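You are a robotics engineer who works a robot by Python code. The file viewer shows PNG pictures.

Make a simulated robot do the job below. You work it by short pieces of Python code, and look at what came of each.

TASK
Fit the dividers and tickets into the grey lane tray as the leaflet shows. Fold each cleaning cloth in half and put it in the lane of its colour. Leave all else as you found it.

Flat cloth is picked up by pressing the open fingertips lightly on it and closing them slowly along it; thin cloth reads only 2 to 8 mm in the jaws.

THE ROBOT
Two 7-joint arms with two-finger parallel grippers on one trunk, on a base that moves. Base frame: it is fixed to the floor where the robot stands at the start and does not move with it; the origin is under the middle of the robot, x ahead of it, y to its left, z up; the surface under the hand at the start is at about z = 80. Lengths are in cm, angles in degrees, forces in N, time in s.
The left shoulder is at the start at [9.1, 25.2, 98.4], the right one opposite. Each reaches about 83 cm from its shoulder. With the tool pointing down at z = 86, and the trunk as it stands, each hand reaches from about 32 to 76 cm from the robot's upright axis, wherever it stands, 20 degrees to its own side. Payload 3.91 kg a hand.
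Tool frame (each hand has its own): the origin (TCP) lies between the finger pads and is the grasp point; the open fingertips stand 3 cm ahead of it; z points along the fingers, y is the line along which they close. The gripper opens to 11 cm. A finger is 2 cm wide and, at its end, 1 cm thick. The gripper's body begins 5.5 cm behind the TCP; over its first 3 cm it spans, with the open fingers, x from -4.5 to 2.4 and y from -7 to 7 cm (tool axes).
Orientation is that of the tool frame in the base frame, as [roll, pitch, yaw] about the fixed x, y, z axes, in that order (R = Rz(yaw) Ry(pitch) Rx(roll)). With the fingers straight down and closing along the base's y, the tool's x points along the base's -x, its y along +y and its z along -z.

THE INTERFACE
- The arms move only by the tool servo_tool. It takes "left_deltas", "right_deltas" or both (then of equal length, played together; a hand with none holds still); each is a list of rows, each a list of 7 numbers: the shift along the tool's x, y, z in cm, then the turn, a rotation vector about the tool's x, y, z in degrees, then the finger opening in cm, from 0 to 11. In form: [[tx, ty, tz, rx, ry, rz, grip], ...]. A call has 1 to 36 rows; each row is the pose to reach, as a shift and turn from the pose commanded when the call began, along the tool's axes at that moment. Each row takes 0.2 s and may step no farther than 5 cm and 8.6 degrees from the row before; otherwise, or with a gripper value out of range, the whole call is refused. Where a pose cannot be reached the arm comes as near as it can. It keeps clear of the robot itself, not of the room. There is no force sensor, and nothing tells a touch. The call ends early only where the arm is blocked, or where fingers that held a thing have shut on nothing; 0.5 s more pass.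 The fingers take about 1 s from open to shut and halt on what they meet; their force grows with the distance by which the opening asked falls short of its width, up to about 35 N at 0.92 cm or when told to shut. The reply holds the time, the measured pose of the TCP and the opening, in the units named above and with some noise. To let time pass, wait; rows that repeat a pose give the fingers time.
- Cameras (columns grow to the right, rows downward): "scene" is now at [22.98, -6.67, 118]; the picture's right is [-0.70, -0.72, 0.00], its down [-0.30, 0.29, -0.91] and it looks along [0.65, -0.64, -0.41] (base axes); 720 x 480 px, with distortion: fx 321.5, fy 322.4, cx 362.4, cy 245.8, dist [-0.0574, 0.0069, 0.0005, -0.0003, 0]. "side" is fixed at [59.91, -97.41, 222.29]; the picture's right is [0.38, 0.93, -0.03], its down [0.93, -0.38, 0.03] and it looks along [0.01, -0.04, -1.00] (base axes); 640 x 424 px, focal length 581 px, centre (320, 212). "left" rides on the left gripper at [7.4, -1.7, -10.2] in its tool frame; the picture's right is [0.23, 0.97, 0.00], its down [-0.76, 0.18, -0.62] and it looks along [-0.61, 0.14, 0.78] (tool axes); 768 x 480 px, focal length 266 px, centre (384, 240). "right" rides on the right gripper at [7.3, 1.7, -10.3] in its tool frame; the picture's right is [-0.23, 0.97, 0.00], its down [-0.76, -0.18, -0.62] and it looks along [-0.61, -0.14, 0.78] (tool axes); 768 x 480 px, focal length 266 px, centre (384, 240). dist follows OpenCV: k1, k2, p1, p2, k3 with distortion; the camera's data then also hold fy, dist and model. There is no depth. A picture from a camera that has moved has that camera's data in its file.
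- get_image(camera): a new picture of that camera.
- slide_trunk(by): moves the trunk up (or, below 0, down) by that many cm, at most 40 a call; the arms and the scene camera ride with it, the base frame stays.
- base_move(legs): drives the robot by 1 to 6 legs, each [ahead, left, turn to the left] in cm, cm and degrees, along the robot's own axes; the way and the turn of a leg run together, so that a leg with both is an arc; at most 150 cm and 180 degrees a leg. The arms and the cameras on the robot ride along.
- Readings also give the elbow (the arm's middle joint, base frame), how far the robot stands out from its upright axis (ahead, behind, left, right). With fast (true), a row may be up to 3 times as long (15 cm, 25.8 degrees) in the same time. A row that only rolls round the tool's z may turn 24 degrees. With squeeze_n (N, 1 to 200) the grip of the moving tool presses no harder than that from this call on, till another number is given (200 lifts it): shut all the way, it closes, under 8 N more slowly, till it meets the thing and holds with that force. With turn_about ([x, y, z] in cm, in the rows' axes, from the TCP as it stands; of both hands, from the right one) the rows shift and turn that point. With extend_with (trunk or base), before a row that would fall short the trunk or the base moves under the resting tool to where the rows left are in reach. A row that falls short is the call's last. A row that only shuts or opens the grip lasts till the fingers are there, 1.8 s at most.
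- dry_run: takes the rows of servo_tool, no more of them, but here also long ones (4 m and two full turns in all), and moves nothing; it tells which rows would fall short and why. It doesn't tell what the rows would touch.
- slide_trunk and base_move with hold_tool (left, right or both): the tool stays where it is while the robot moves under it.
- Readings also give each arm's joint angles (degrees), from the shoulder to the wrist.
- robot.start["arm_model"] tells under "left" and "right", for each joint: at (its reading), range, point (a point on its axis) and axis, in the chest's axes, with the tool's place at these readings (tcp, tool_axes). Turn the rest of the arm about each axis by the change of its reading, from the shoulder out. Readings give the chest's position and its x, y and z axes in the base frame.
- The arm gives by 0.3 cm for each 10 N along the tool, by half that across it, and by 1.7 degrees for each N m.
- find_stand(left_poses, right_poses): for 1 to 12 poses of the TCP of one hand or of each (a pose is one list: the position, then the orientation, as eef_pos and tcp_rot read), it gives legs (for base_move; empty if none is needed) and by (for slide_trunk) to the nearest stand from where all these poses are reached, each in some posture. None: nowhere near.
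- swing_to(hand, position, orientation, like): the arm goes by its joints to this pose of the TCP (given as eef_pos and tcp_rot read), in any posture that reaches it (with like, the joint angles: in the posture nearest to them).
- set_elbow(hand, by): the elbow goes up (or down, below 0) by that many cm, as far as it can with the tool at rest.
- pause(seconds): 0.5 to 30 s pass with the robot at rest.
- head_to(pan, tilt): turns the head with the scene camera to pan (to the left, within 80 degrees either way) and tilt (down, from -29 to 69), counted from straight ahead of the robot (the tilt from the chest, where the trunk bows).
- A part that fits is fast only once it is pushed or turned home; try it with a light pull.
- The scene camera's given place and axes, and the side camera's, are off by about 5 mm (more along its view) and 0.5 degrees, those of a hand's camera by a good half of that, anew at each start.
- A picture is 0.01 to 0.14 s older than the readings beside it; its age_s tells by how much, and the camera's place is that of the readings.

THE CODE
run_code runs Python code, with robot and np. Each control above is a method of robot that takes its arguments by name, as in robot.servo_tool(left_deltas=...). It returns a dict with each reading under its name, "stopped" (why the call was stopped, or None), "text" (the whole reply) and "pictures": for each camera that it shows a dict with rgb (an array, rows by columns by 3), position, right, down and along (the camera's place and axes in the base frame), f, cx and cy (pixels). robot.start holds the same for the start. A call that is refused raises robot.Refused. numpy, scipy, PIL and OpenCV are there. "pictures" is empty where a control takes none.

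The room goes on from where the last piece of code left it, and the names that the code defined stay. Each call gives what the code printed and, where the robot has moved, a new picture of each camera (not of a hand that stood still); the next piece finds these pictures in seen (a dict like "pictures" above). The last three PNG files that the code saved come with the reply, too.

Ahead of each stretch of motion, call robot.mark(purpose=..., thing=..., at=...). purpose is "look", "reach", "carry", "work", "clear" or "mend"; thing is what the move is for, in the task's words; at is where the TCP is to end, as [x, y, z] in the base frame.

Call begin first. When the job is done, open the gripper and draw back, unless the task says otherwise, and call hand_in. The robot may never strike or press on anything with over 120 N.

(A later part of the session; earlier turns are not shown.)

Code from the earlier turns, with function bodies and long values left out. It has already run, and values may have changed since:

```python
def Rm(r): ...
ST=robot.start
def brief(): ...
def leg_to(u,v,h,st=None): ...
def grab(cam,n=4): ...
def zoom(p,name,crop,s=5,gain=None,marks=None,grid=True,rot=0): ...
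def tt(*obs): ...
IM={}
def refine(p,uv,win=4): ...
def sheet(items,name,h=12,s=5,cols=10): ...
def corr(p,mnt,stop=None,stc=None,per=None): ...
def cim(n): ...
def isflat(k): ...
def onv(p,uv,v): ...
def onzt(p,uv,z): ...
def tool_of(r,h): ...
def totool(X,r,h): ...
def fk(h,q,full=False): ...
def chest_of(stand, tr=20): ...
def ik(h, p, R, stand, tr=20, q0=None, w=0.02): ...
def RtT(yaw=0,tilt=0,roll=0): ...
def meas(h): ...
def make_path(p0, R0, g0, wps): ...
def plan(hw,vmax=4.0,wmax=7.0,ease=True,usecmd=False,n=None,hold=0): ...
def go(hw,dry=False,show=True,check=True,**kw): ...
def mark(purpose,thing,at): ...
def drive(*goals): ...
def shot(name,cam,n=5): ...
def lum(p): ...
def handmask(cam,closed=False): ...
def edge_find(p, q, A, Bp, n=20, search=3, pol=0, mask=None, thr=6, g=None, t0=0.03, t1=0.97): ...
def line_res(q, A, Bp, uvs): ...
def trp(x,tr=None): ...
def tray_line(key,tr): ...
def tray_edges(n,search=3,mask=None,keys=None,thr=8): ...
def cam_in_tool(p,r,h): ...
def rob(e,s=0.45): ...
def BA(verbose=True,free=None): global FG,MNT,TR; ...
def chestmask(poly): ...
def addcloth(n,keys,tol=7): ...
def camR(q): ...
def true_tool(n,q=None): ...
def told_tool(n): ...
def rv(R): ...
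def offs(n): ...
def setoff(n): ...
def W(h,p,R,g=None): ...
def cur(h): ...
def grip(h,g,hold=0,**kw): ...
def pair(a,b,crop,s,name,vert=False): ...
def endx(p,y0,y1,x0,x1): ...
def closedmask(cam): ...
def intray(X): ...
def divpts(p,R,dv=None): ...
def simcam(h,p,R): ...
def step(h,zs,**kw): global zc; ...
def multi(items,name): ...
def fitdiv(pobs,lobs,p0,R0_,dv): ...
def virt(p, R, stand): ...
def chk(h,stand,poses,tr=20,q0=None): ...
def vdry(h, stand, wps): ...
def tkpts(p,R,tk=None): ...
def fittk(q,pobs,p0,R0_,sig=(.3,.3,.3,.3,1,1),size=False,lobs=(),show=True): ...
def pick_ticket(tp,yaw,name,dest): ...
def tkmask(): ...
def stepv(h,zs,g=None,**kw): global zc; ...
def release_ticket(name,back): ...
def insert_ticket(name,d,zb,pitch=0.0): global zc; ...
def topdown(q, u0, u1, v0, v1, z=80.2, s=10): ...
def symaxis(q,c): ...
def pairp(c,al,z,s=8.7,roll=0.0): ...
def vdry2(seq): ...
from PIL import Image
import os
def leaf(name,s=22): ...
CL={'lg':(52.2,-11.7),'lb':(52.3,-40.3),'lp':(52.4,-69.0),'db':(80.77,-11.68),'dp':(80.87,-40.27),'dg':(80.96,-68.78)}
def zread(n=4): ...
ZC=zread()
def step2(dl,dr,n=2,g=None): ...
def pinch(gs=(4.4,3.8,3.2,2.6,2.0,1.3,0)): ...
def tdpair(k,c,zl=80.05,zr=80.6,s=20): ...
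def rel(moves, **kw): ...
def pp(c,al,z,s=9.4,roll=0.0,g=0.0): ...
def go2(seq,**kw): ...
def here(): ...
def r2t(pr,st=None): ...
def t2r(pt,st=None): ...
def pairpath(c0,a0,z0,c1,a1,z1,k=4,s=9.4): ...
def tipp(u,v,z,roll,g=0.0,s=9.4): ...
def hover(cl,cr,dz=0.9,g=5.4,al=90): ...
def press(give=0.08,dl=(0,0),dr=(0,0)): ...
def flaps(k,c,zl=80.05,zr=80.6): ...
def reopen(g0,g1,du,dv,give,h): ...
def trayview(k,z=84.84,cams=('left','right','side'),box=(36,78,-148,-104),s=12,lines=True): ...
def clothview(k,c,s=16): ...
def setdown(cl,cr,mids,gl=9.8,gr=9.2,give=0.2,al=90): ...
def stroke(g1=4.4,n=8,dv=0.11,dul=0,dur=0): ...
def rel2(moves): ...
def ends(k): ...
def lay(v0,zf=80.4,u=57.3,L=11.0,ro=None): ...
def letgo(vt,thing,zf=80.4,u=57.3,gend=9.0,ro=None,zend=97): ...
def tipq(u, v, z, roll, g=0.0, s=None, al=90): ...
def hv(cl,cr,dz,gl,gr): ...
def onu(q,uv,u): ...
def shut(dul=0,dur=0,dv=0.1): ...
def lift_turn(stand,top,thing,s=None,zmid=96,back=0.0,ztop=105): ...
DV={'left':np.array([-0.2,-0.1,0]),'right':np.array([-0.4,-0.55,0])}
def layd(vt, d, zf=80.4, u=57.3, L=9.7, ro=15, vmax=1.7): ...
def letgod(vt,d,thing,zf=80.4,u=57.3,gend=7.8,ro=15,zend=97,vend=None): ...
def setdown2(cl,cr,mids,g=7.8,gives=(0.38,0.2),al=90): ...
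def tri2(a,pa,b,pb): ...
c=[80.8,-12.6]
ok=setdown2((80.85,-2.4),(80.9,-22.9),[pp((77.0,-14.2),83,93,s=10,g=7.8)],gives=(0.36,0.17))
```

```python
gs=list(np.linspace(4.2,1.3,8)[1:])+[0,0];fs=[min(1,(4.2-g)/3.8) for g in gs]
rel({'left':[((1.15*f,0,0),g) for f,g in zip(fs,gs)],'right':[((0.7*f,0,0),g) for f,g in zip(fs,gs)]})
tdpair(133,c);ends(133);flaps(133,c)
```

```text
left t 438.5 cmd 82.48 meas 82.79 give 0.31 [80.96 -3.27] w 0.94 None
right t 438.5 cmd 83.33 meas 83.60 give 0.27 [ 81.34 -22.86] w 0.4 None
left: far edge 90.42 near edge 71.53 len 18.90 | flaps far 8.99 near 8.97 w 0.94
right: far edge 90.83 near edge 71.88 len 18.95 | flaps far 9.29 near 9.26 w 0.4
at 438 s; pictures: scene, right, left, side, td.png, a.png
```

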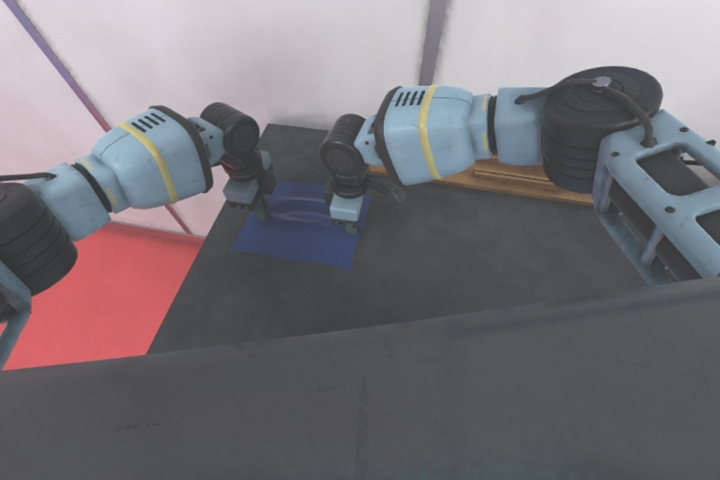

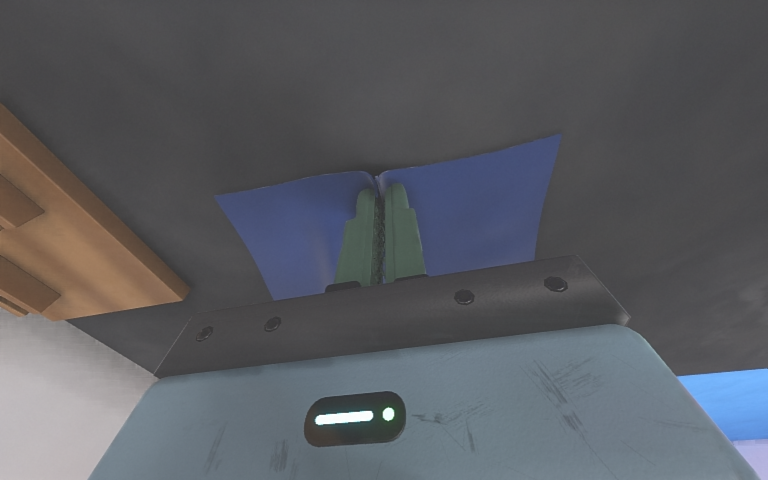

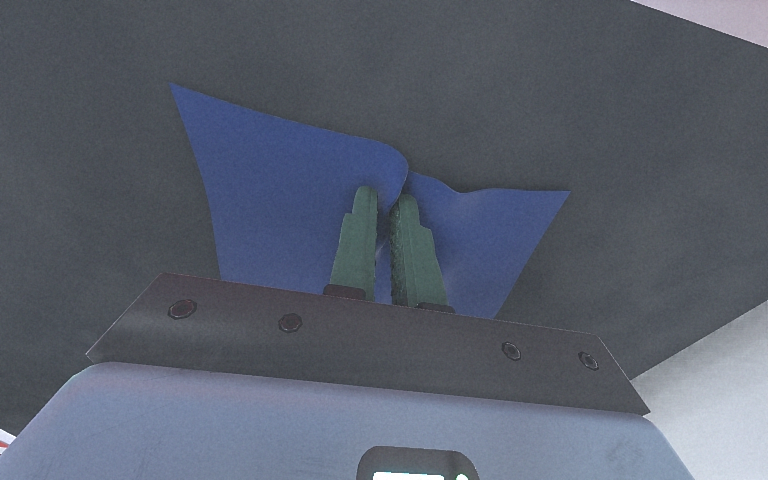

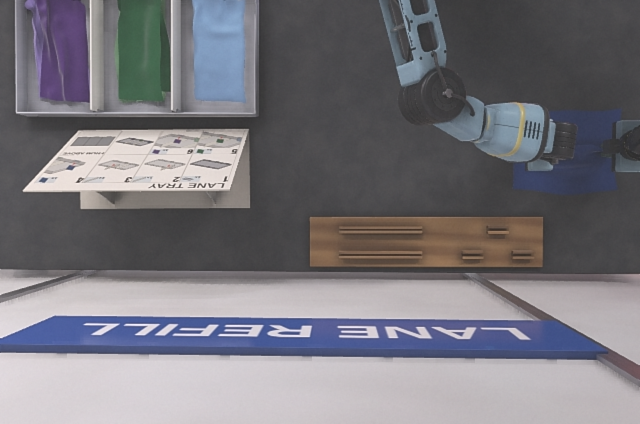

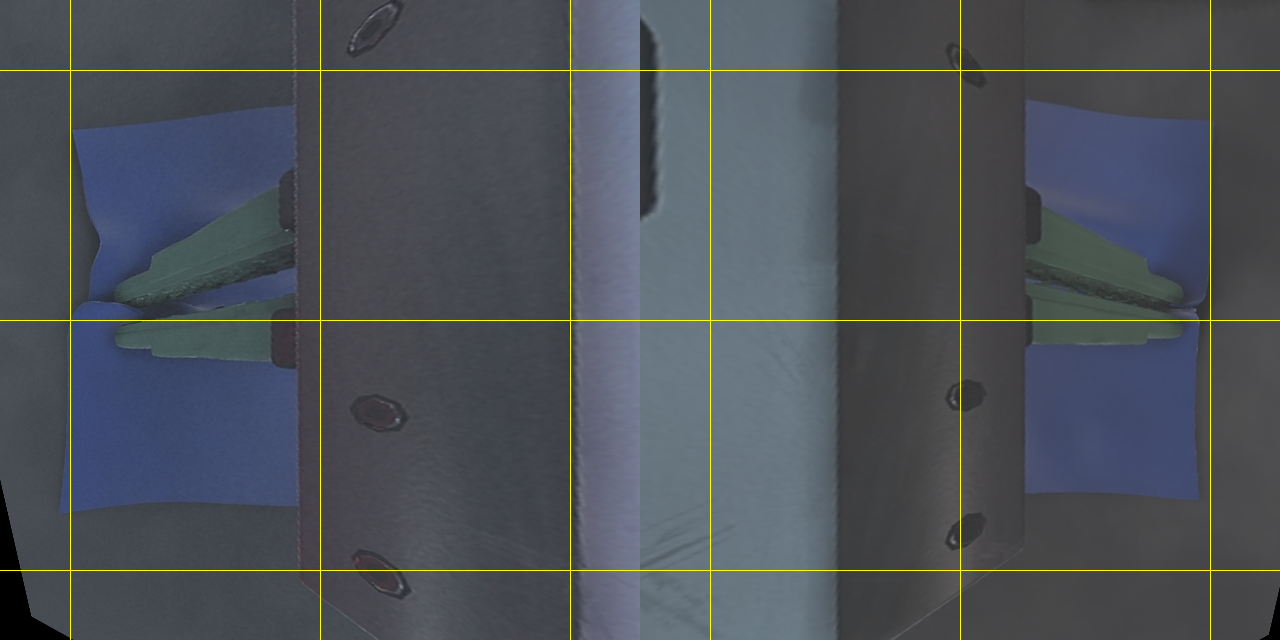

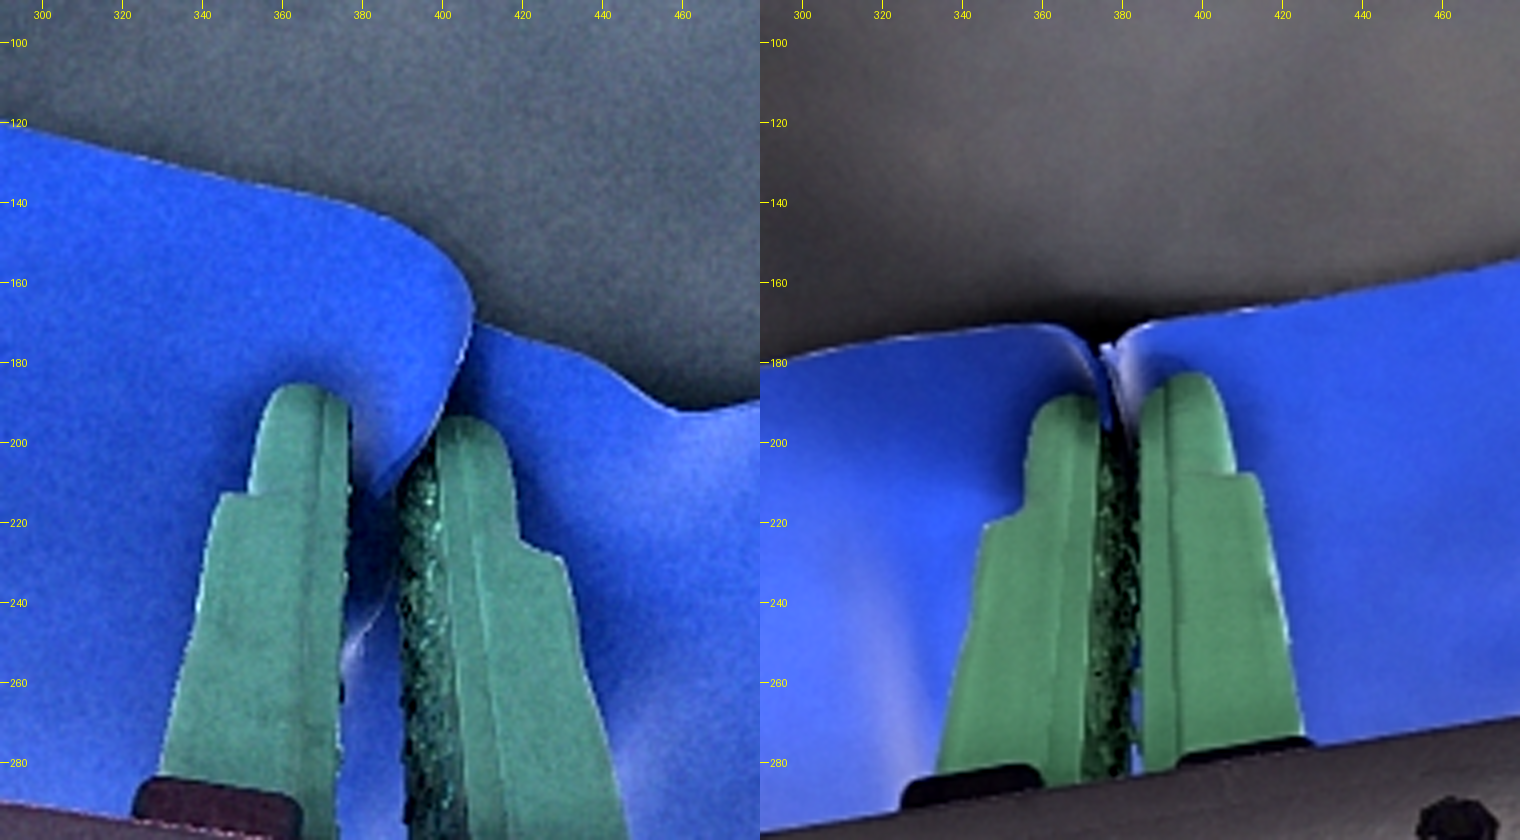

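```python
stand=(25,-70,-45);top=(57.3,-90.5)
s_=lift_turn(stand,top,'dark blue cleaning cloth',s=9.72,zmid=96,back=2.0,ztop=105)
if s_: SP=s_
print(ST['left_width'],ST['right_width'])
shot('L134','left',4);shot('R134','right',4)
zoom(IM['L134'][0],'/tmp/a.png',(290,60,480,300),4,'auto');zoom(IM['R134'][0],'/tmp/b.png',(290,60,480,300),4,'auto')
Image.fromarray(np.hstack([np.array(Image.open('/tmp/a.png')),np.array(Image.open('/tmp/b.png'))])).save('/tmp/a.png');os.remove('/tmp/b.png')
```

```text
18 every row is in reach
t 442.4 stopped None base uvh [ 29.72 -36.08  18.7 ] chest [ 32.51 -35.31 119.3 ] out [50.0, 28.0, 50.0, 35.0] trunk [-44.4, 7.0]
  left [ 66.81  -7.55 104.42] z [ 0.01  0.   -1.  ] y [ 0.9  -0.44  0.  ] w 0.34 q [112.7, 38.2, -83.0, 111.4, 93.5, -96.9, -61.7] elb [ 46.54  15.47 119.51]
  right [ 58.4  -24.91 105.1 ] z [-0.01 -0.   -1.  ] y [-0.89  0.45  0.01] w 0.4 q [136.2, 10.1, -100.8, 119.1, 109.3, -73.2, 59.2] elb [ 72.21 -51.4  132.01]
   left 18 rows; err [ 0.11 -0.06 -0.38] [ 0.18 -0.31  0.1 ]
   right 18 rows; err [ 0.31  0.01 -0.28] [-0.05  0.36 -0.2 ]
0.34 0.4
at 444 s; pictures: scene, right, left, side, a.png
```

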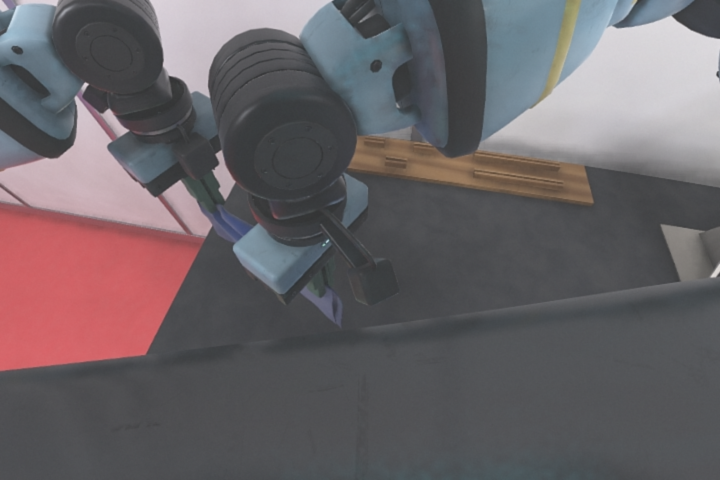

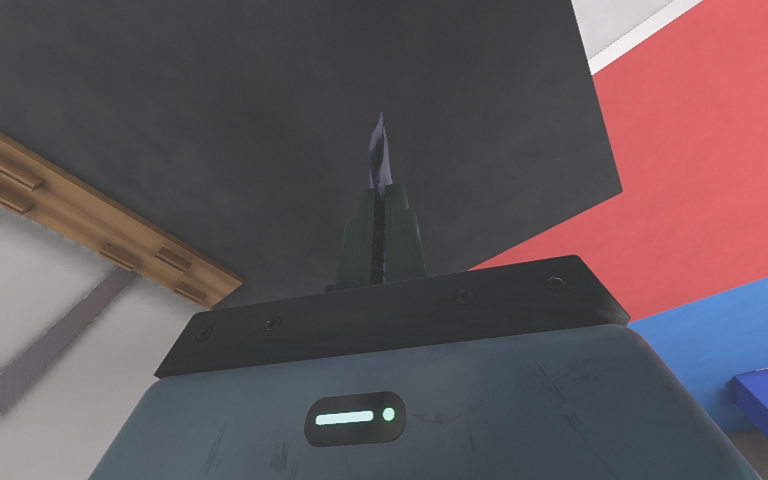

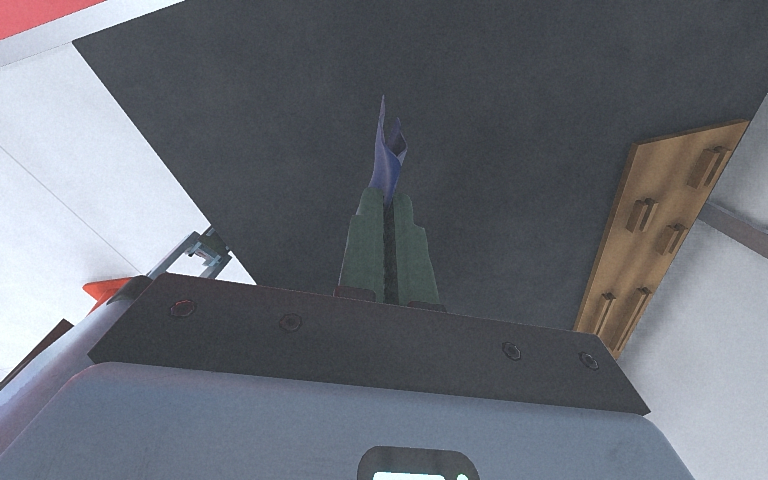

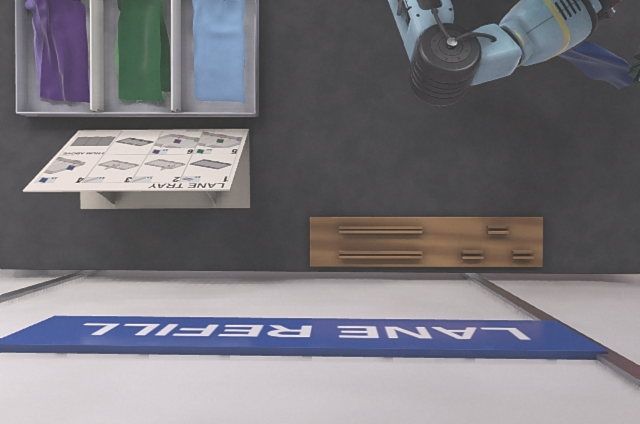

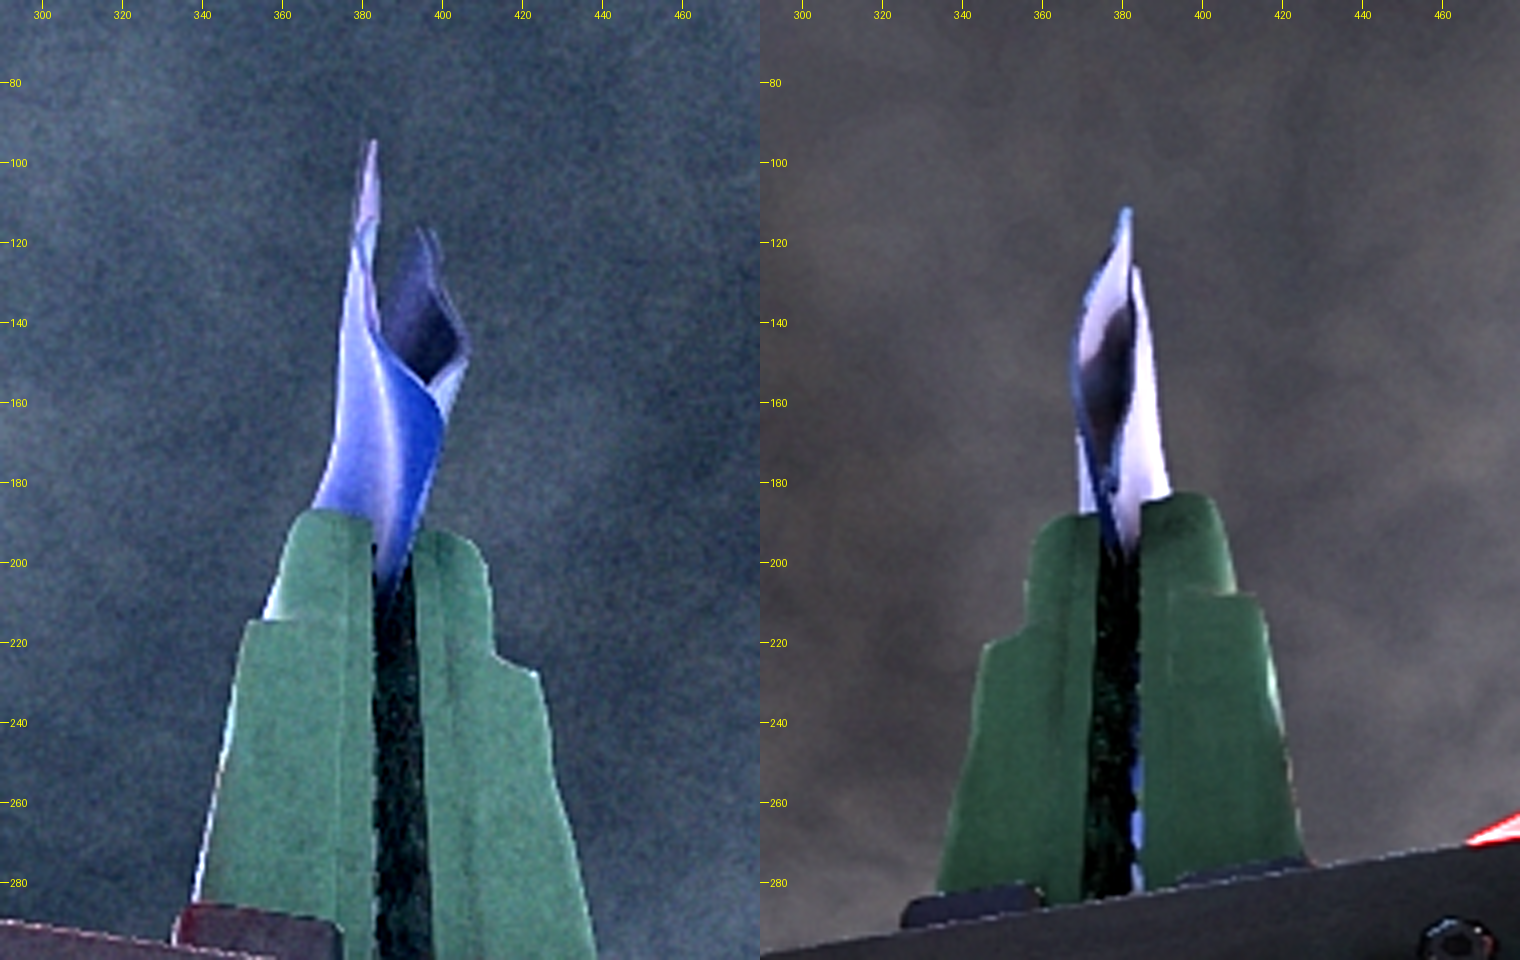

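```python
mark('carry','dark blue cleaning cloth',[57.3,-90.5,105])
drive((26.5,-53,-13),stand)
trayview(135,box=(36,78,-120,-76))
print(meas('left')[0],meas('right')[0])
```

```text
t 447.8 stopped None base uvh [ 25.11 -70.17 -44.8 ] chest [ 27.11 -72.6  119.31] out [50.0, 28.0, 50.0, 35.0] trunk [-44.4, 7.0]
  left [ 67.22 -91.04 104.43] z [ 0.01 -0.   -1.  ] y [ 0. -1.  0.] w 0.34 q [112.7, 38.2, -83.0, 111.4, 93.5, -96.9, -61.7] elb [ 78.95 -62.65 119.51]
  right [ 47.91 -91.17 105.09] z [-0.  0. -1.] y [ 0.  1. -0.] w 0.4 q [136.3, 9.9, -100.8, 119.1, 109.1, -73.4, 59.4] elb [  30.38 -115.17  132.  ]
[ 67.22 -91.04 104.43] [ 47.91 -91.17 105.09]
at 449 s; pictures: scene, right, left, side, td.png
```

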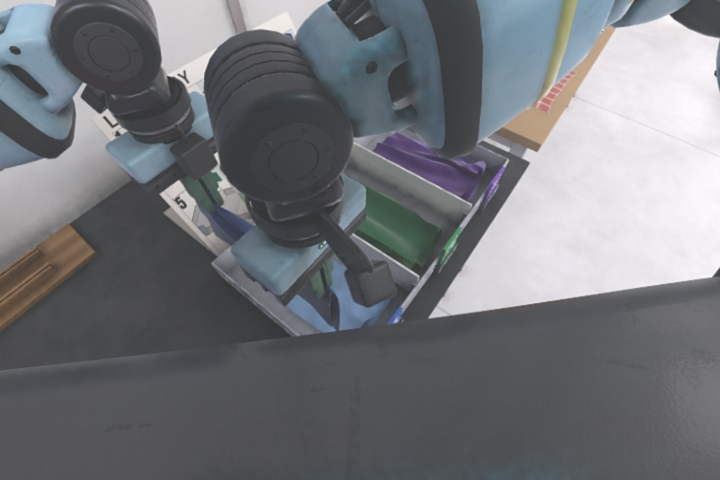

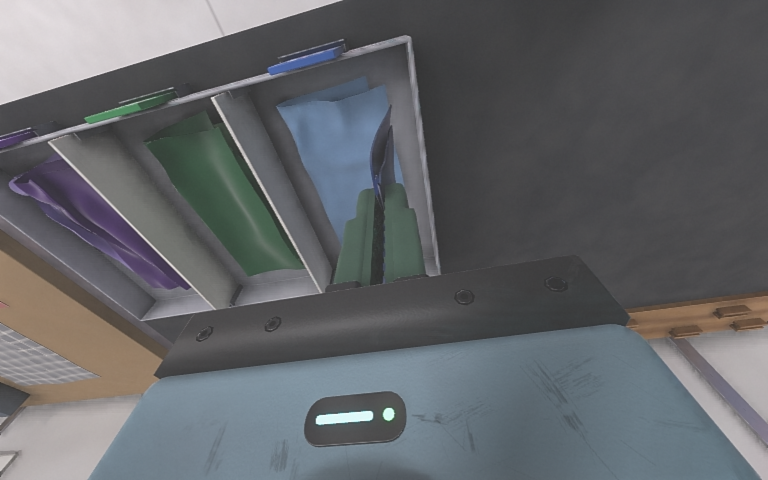

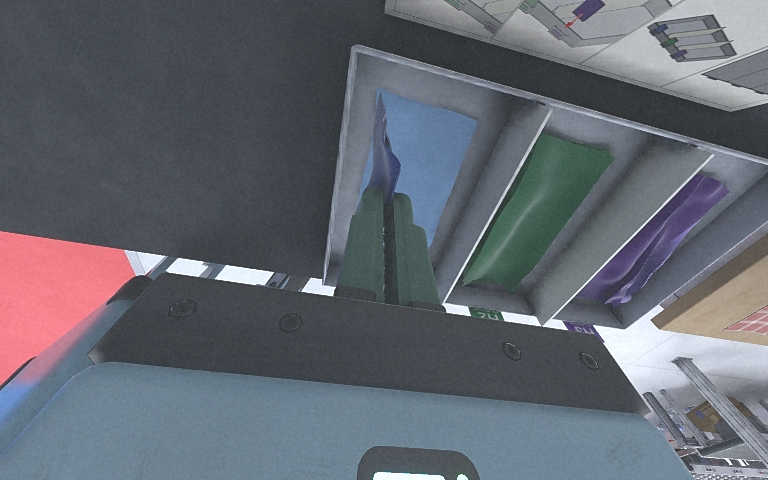

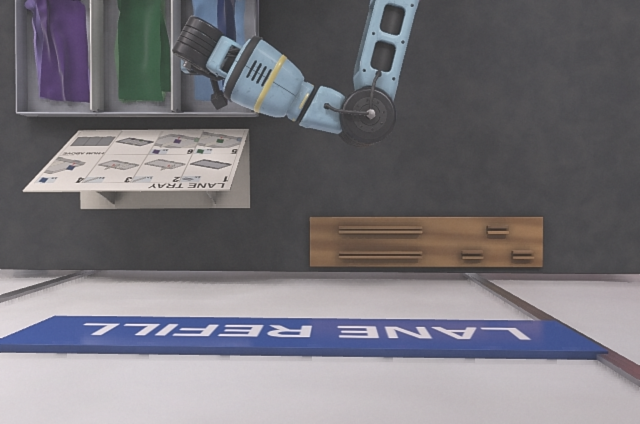

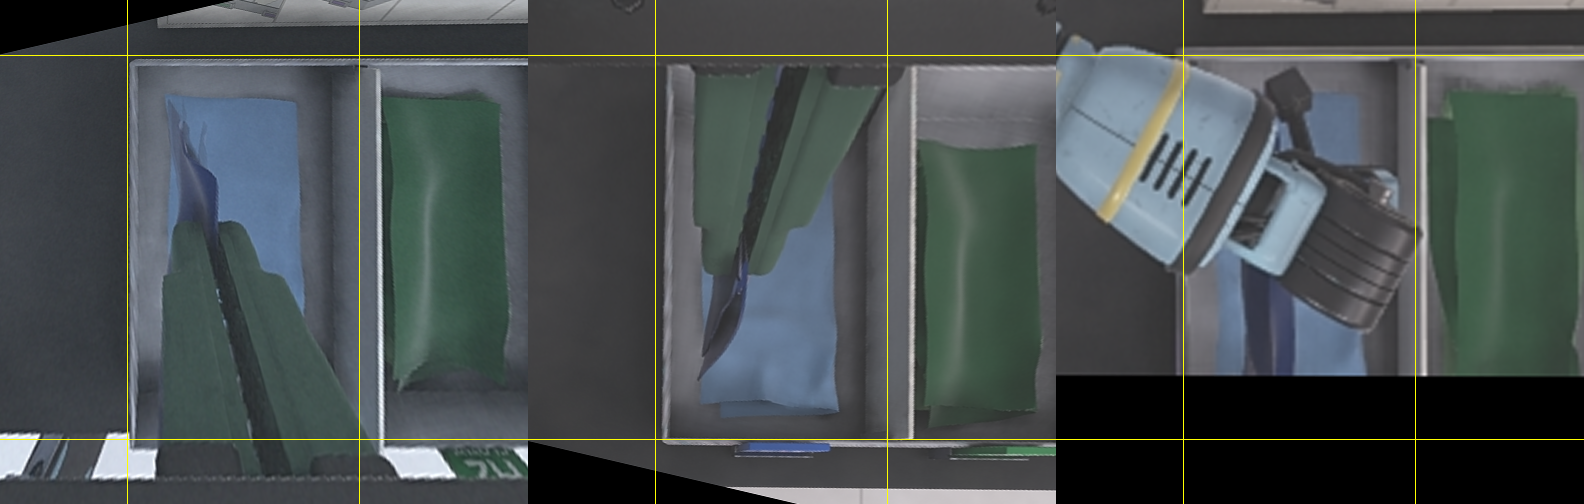

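```python
DV['left']=np.array([-0.5,-0.25,0]);DV['right']=np.array([-0.2,-0.6,0]);SP=9.8
mark('carry','dark blue cleaning cloth',[57.2,-101,84.7])
layd(-100.1,-1,zf=80.8,u=57.2,L=9.6,ro=15)
trayview(136,z=81.0,box=(36,78,-120,-76))
zoom(IM['R136'][0],'/tmp/r.png',(270,70,570,290),4,'auto');zoom(IM['L136'][0],'/tmp/l.png',(190,50,490,300),4,'auto')
```

```text
18 every row is in reach
t 453.1 stopped None base uvh [ 25.11 -70.18 -44.8 ] chest [ 27.16 -72.58 119.24] out [60.0, 28.0, 36.0, 44.0] trunk [-44.4, 7.0]
  left [  66.45 -101.08   84.49] z [-0.    0.26 -0.97] y [-0.   -0.97 -0.26] w 0.34 q [96.8, 10.7, -94.7, 69.0, 82.8, -92.5, -75.5] elb [ 71.28 -76.28 109.79]
  right [  47.23 -101.43   85.03] z [-0.    0.26 -0.97] y [-0.    0.97  0.26] w 0.4 q [113.1, 24.5, -119.0, 109.0, 95.3, -53.8, 34.0] elb [  25.03 -122.04  117.91]
   left 18 rows; err [-0.05 -0.02  0.01] [ 0.   0.1 -0. ]
   right 18 rows; err [ 0.03 -0.03 -0.03] [-0.2  0.1  0.2]
at 453 s; pictures: scene, right, left, side, td.png, r.png, l.png
```

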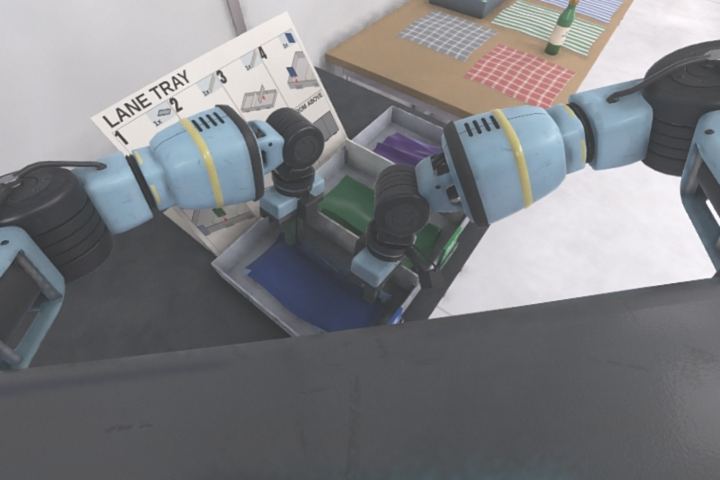

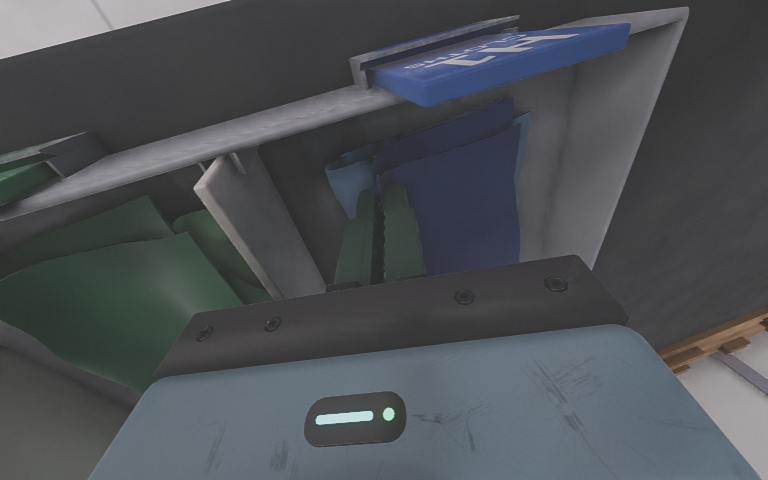

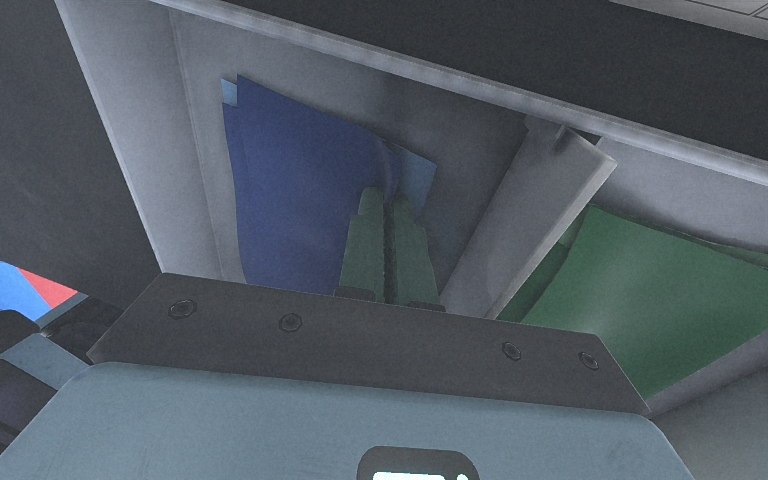

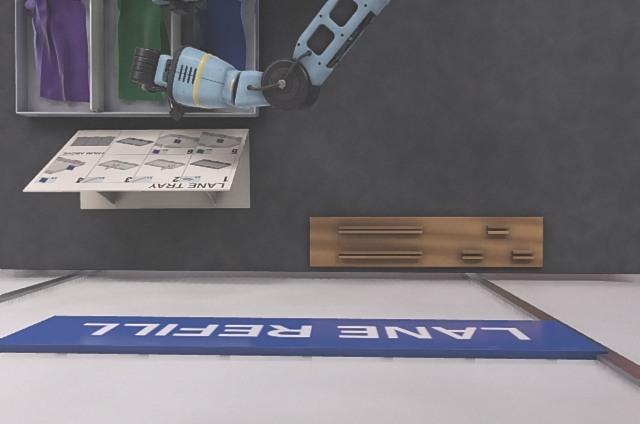

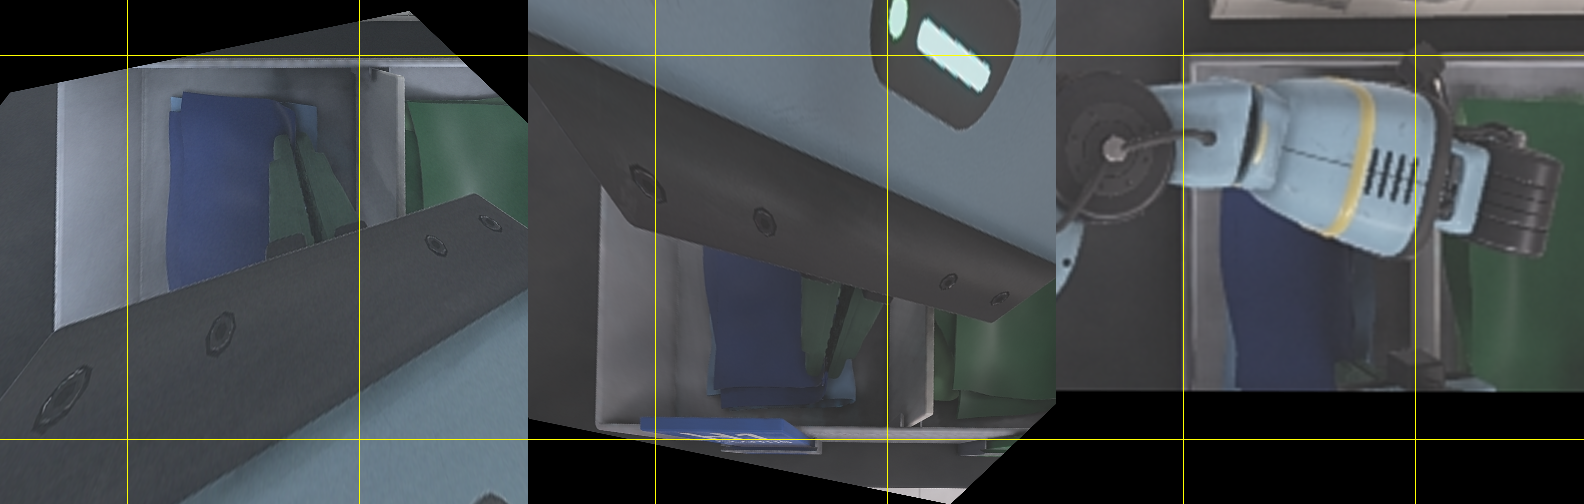

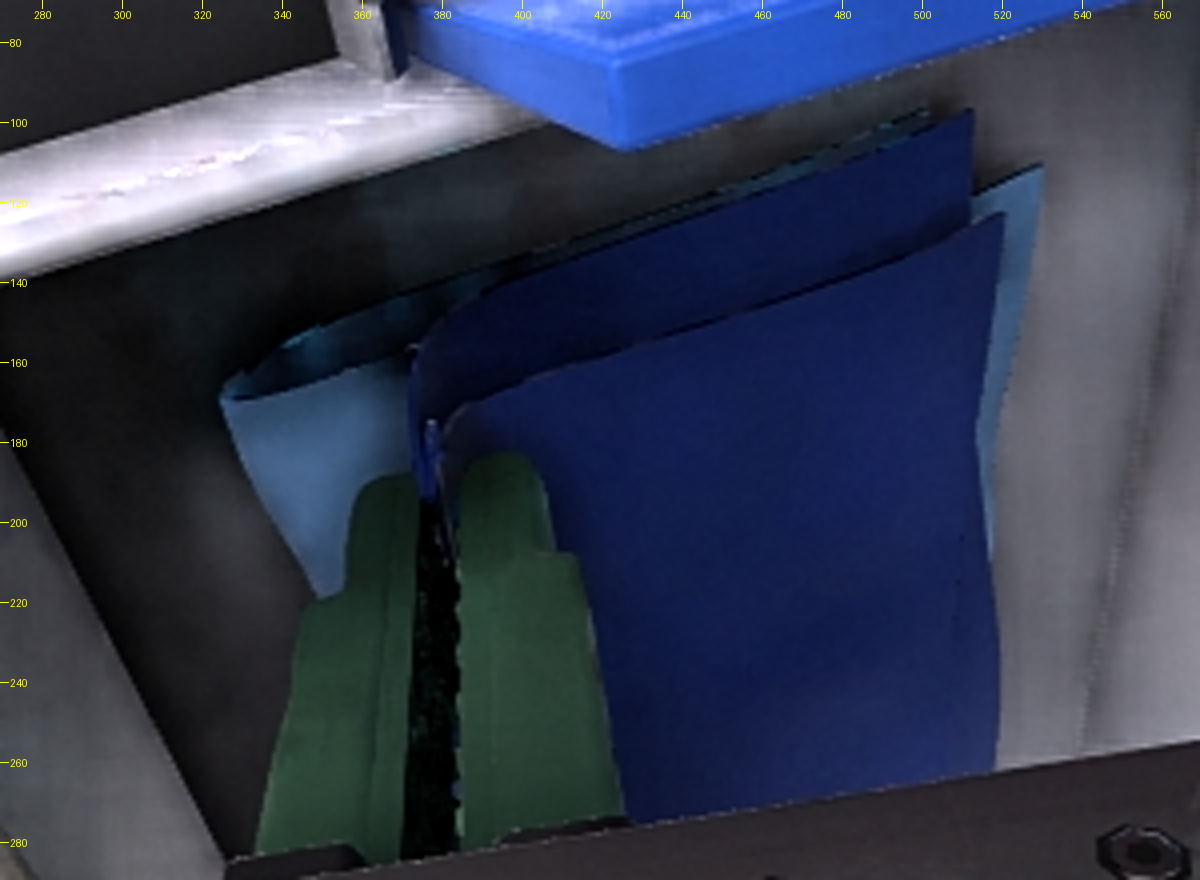

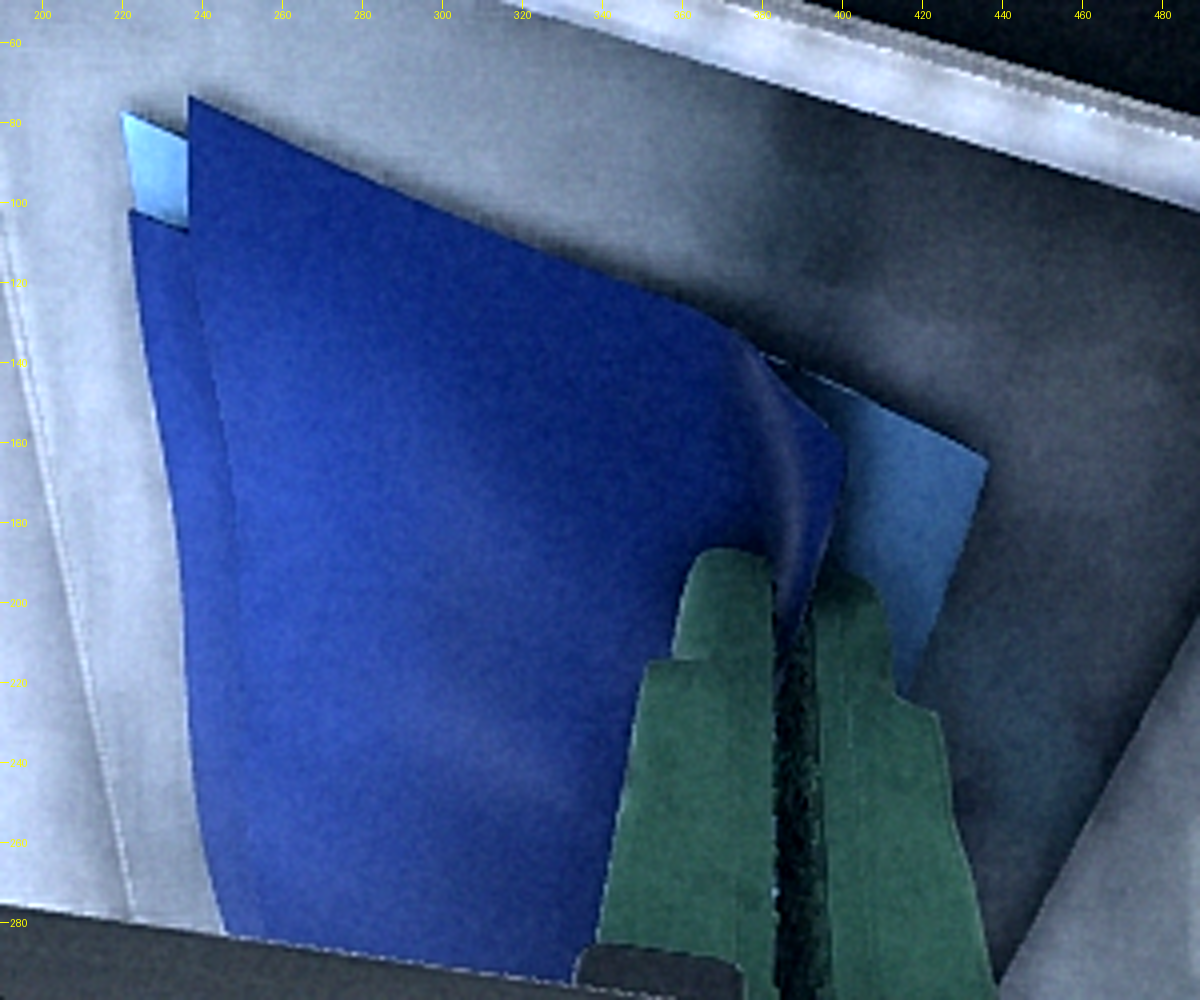

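```python
letgod(-100.1,-1,'dark blue cleaning cloth',zf=80.8,u=57.2,zend=99)
trayview(137,z=81.0,box=(36,78,-148,-82),s=9)
zoom(IM['R137'][0],'/tmp/r.png',(0,30,520,330),3,'auto');zoom(IM['L137'][0],'/tmp/l.png',(250,30,768,340),3,'auto')
```

```text
t 456.3 stopped None base uvh [ 25.11 -70.18 -44.8 ] chest [ 27.14 -72.57 119.28] out [54.0, 28.0, 46.0, 39.0] trunk [-44.4, 7.0]
  left [ 66.51 -96.38 101.54] z [ 0.  0. -1.] y [-0. -1. -0.] w 7.79 q [109.7, 29.3, -84.2, 101.3, 89.4, -95.3, -63.4] elb [ 77.46 -67.73 117.8 ]
  right [ 47.22 -96.79 102.07] z [ 0.  0. -1.] y [0.01 1.   0.  ] w 7.83 q [135.7, 17.3, -108.3, 120.9, 105.3, -69.4, 52.6] elb [  27.08 -118.17  130.99]
   left 10 rows; err [ 0.01 -0.03  0.02] [ 0.1  0.  -0. ]
   right 10 rows; err [ 0.02 -0.09 -0.03] [ 0.2 -0.1 -0.3]
at 456 s; pictures: scene, right, left, side, td.png, r.png, l.png
```

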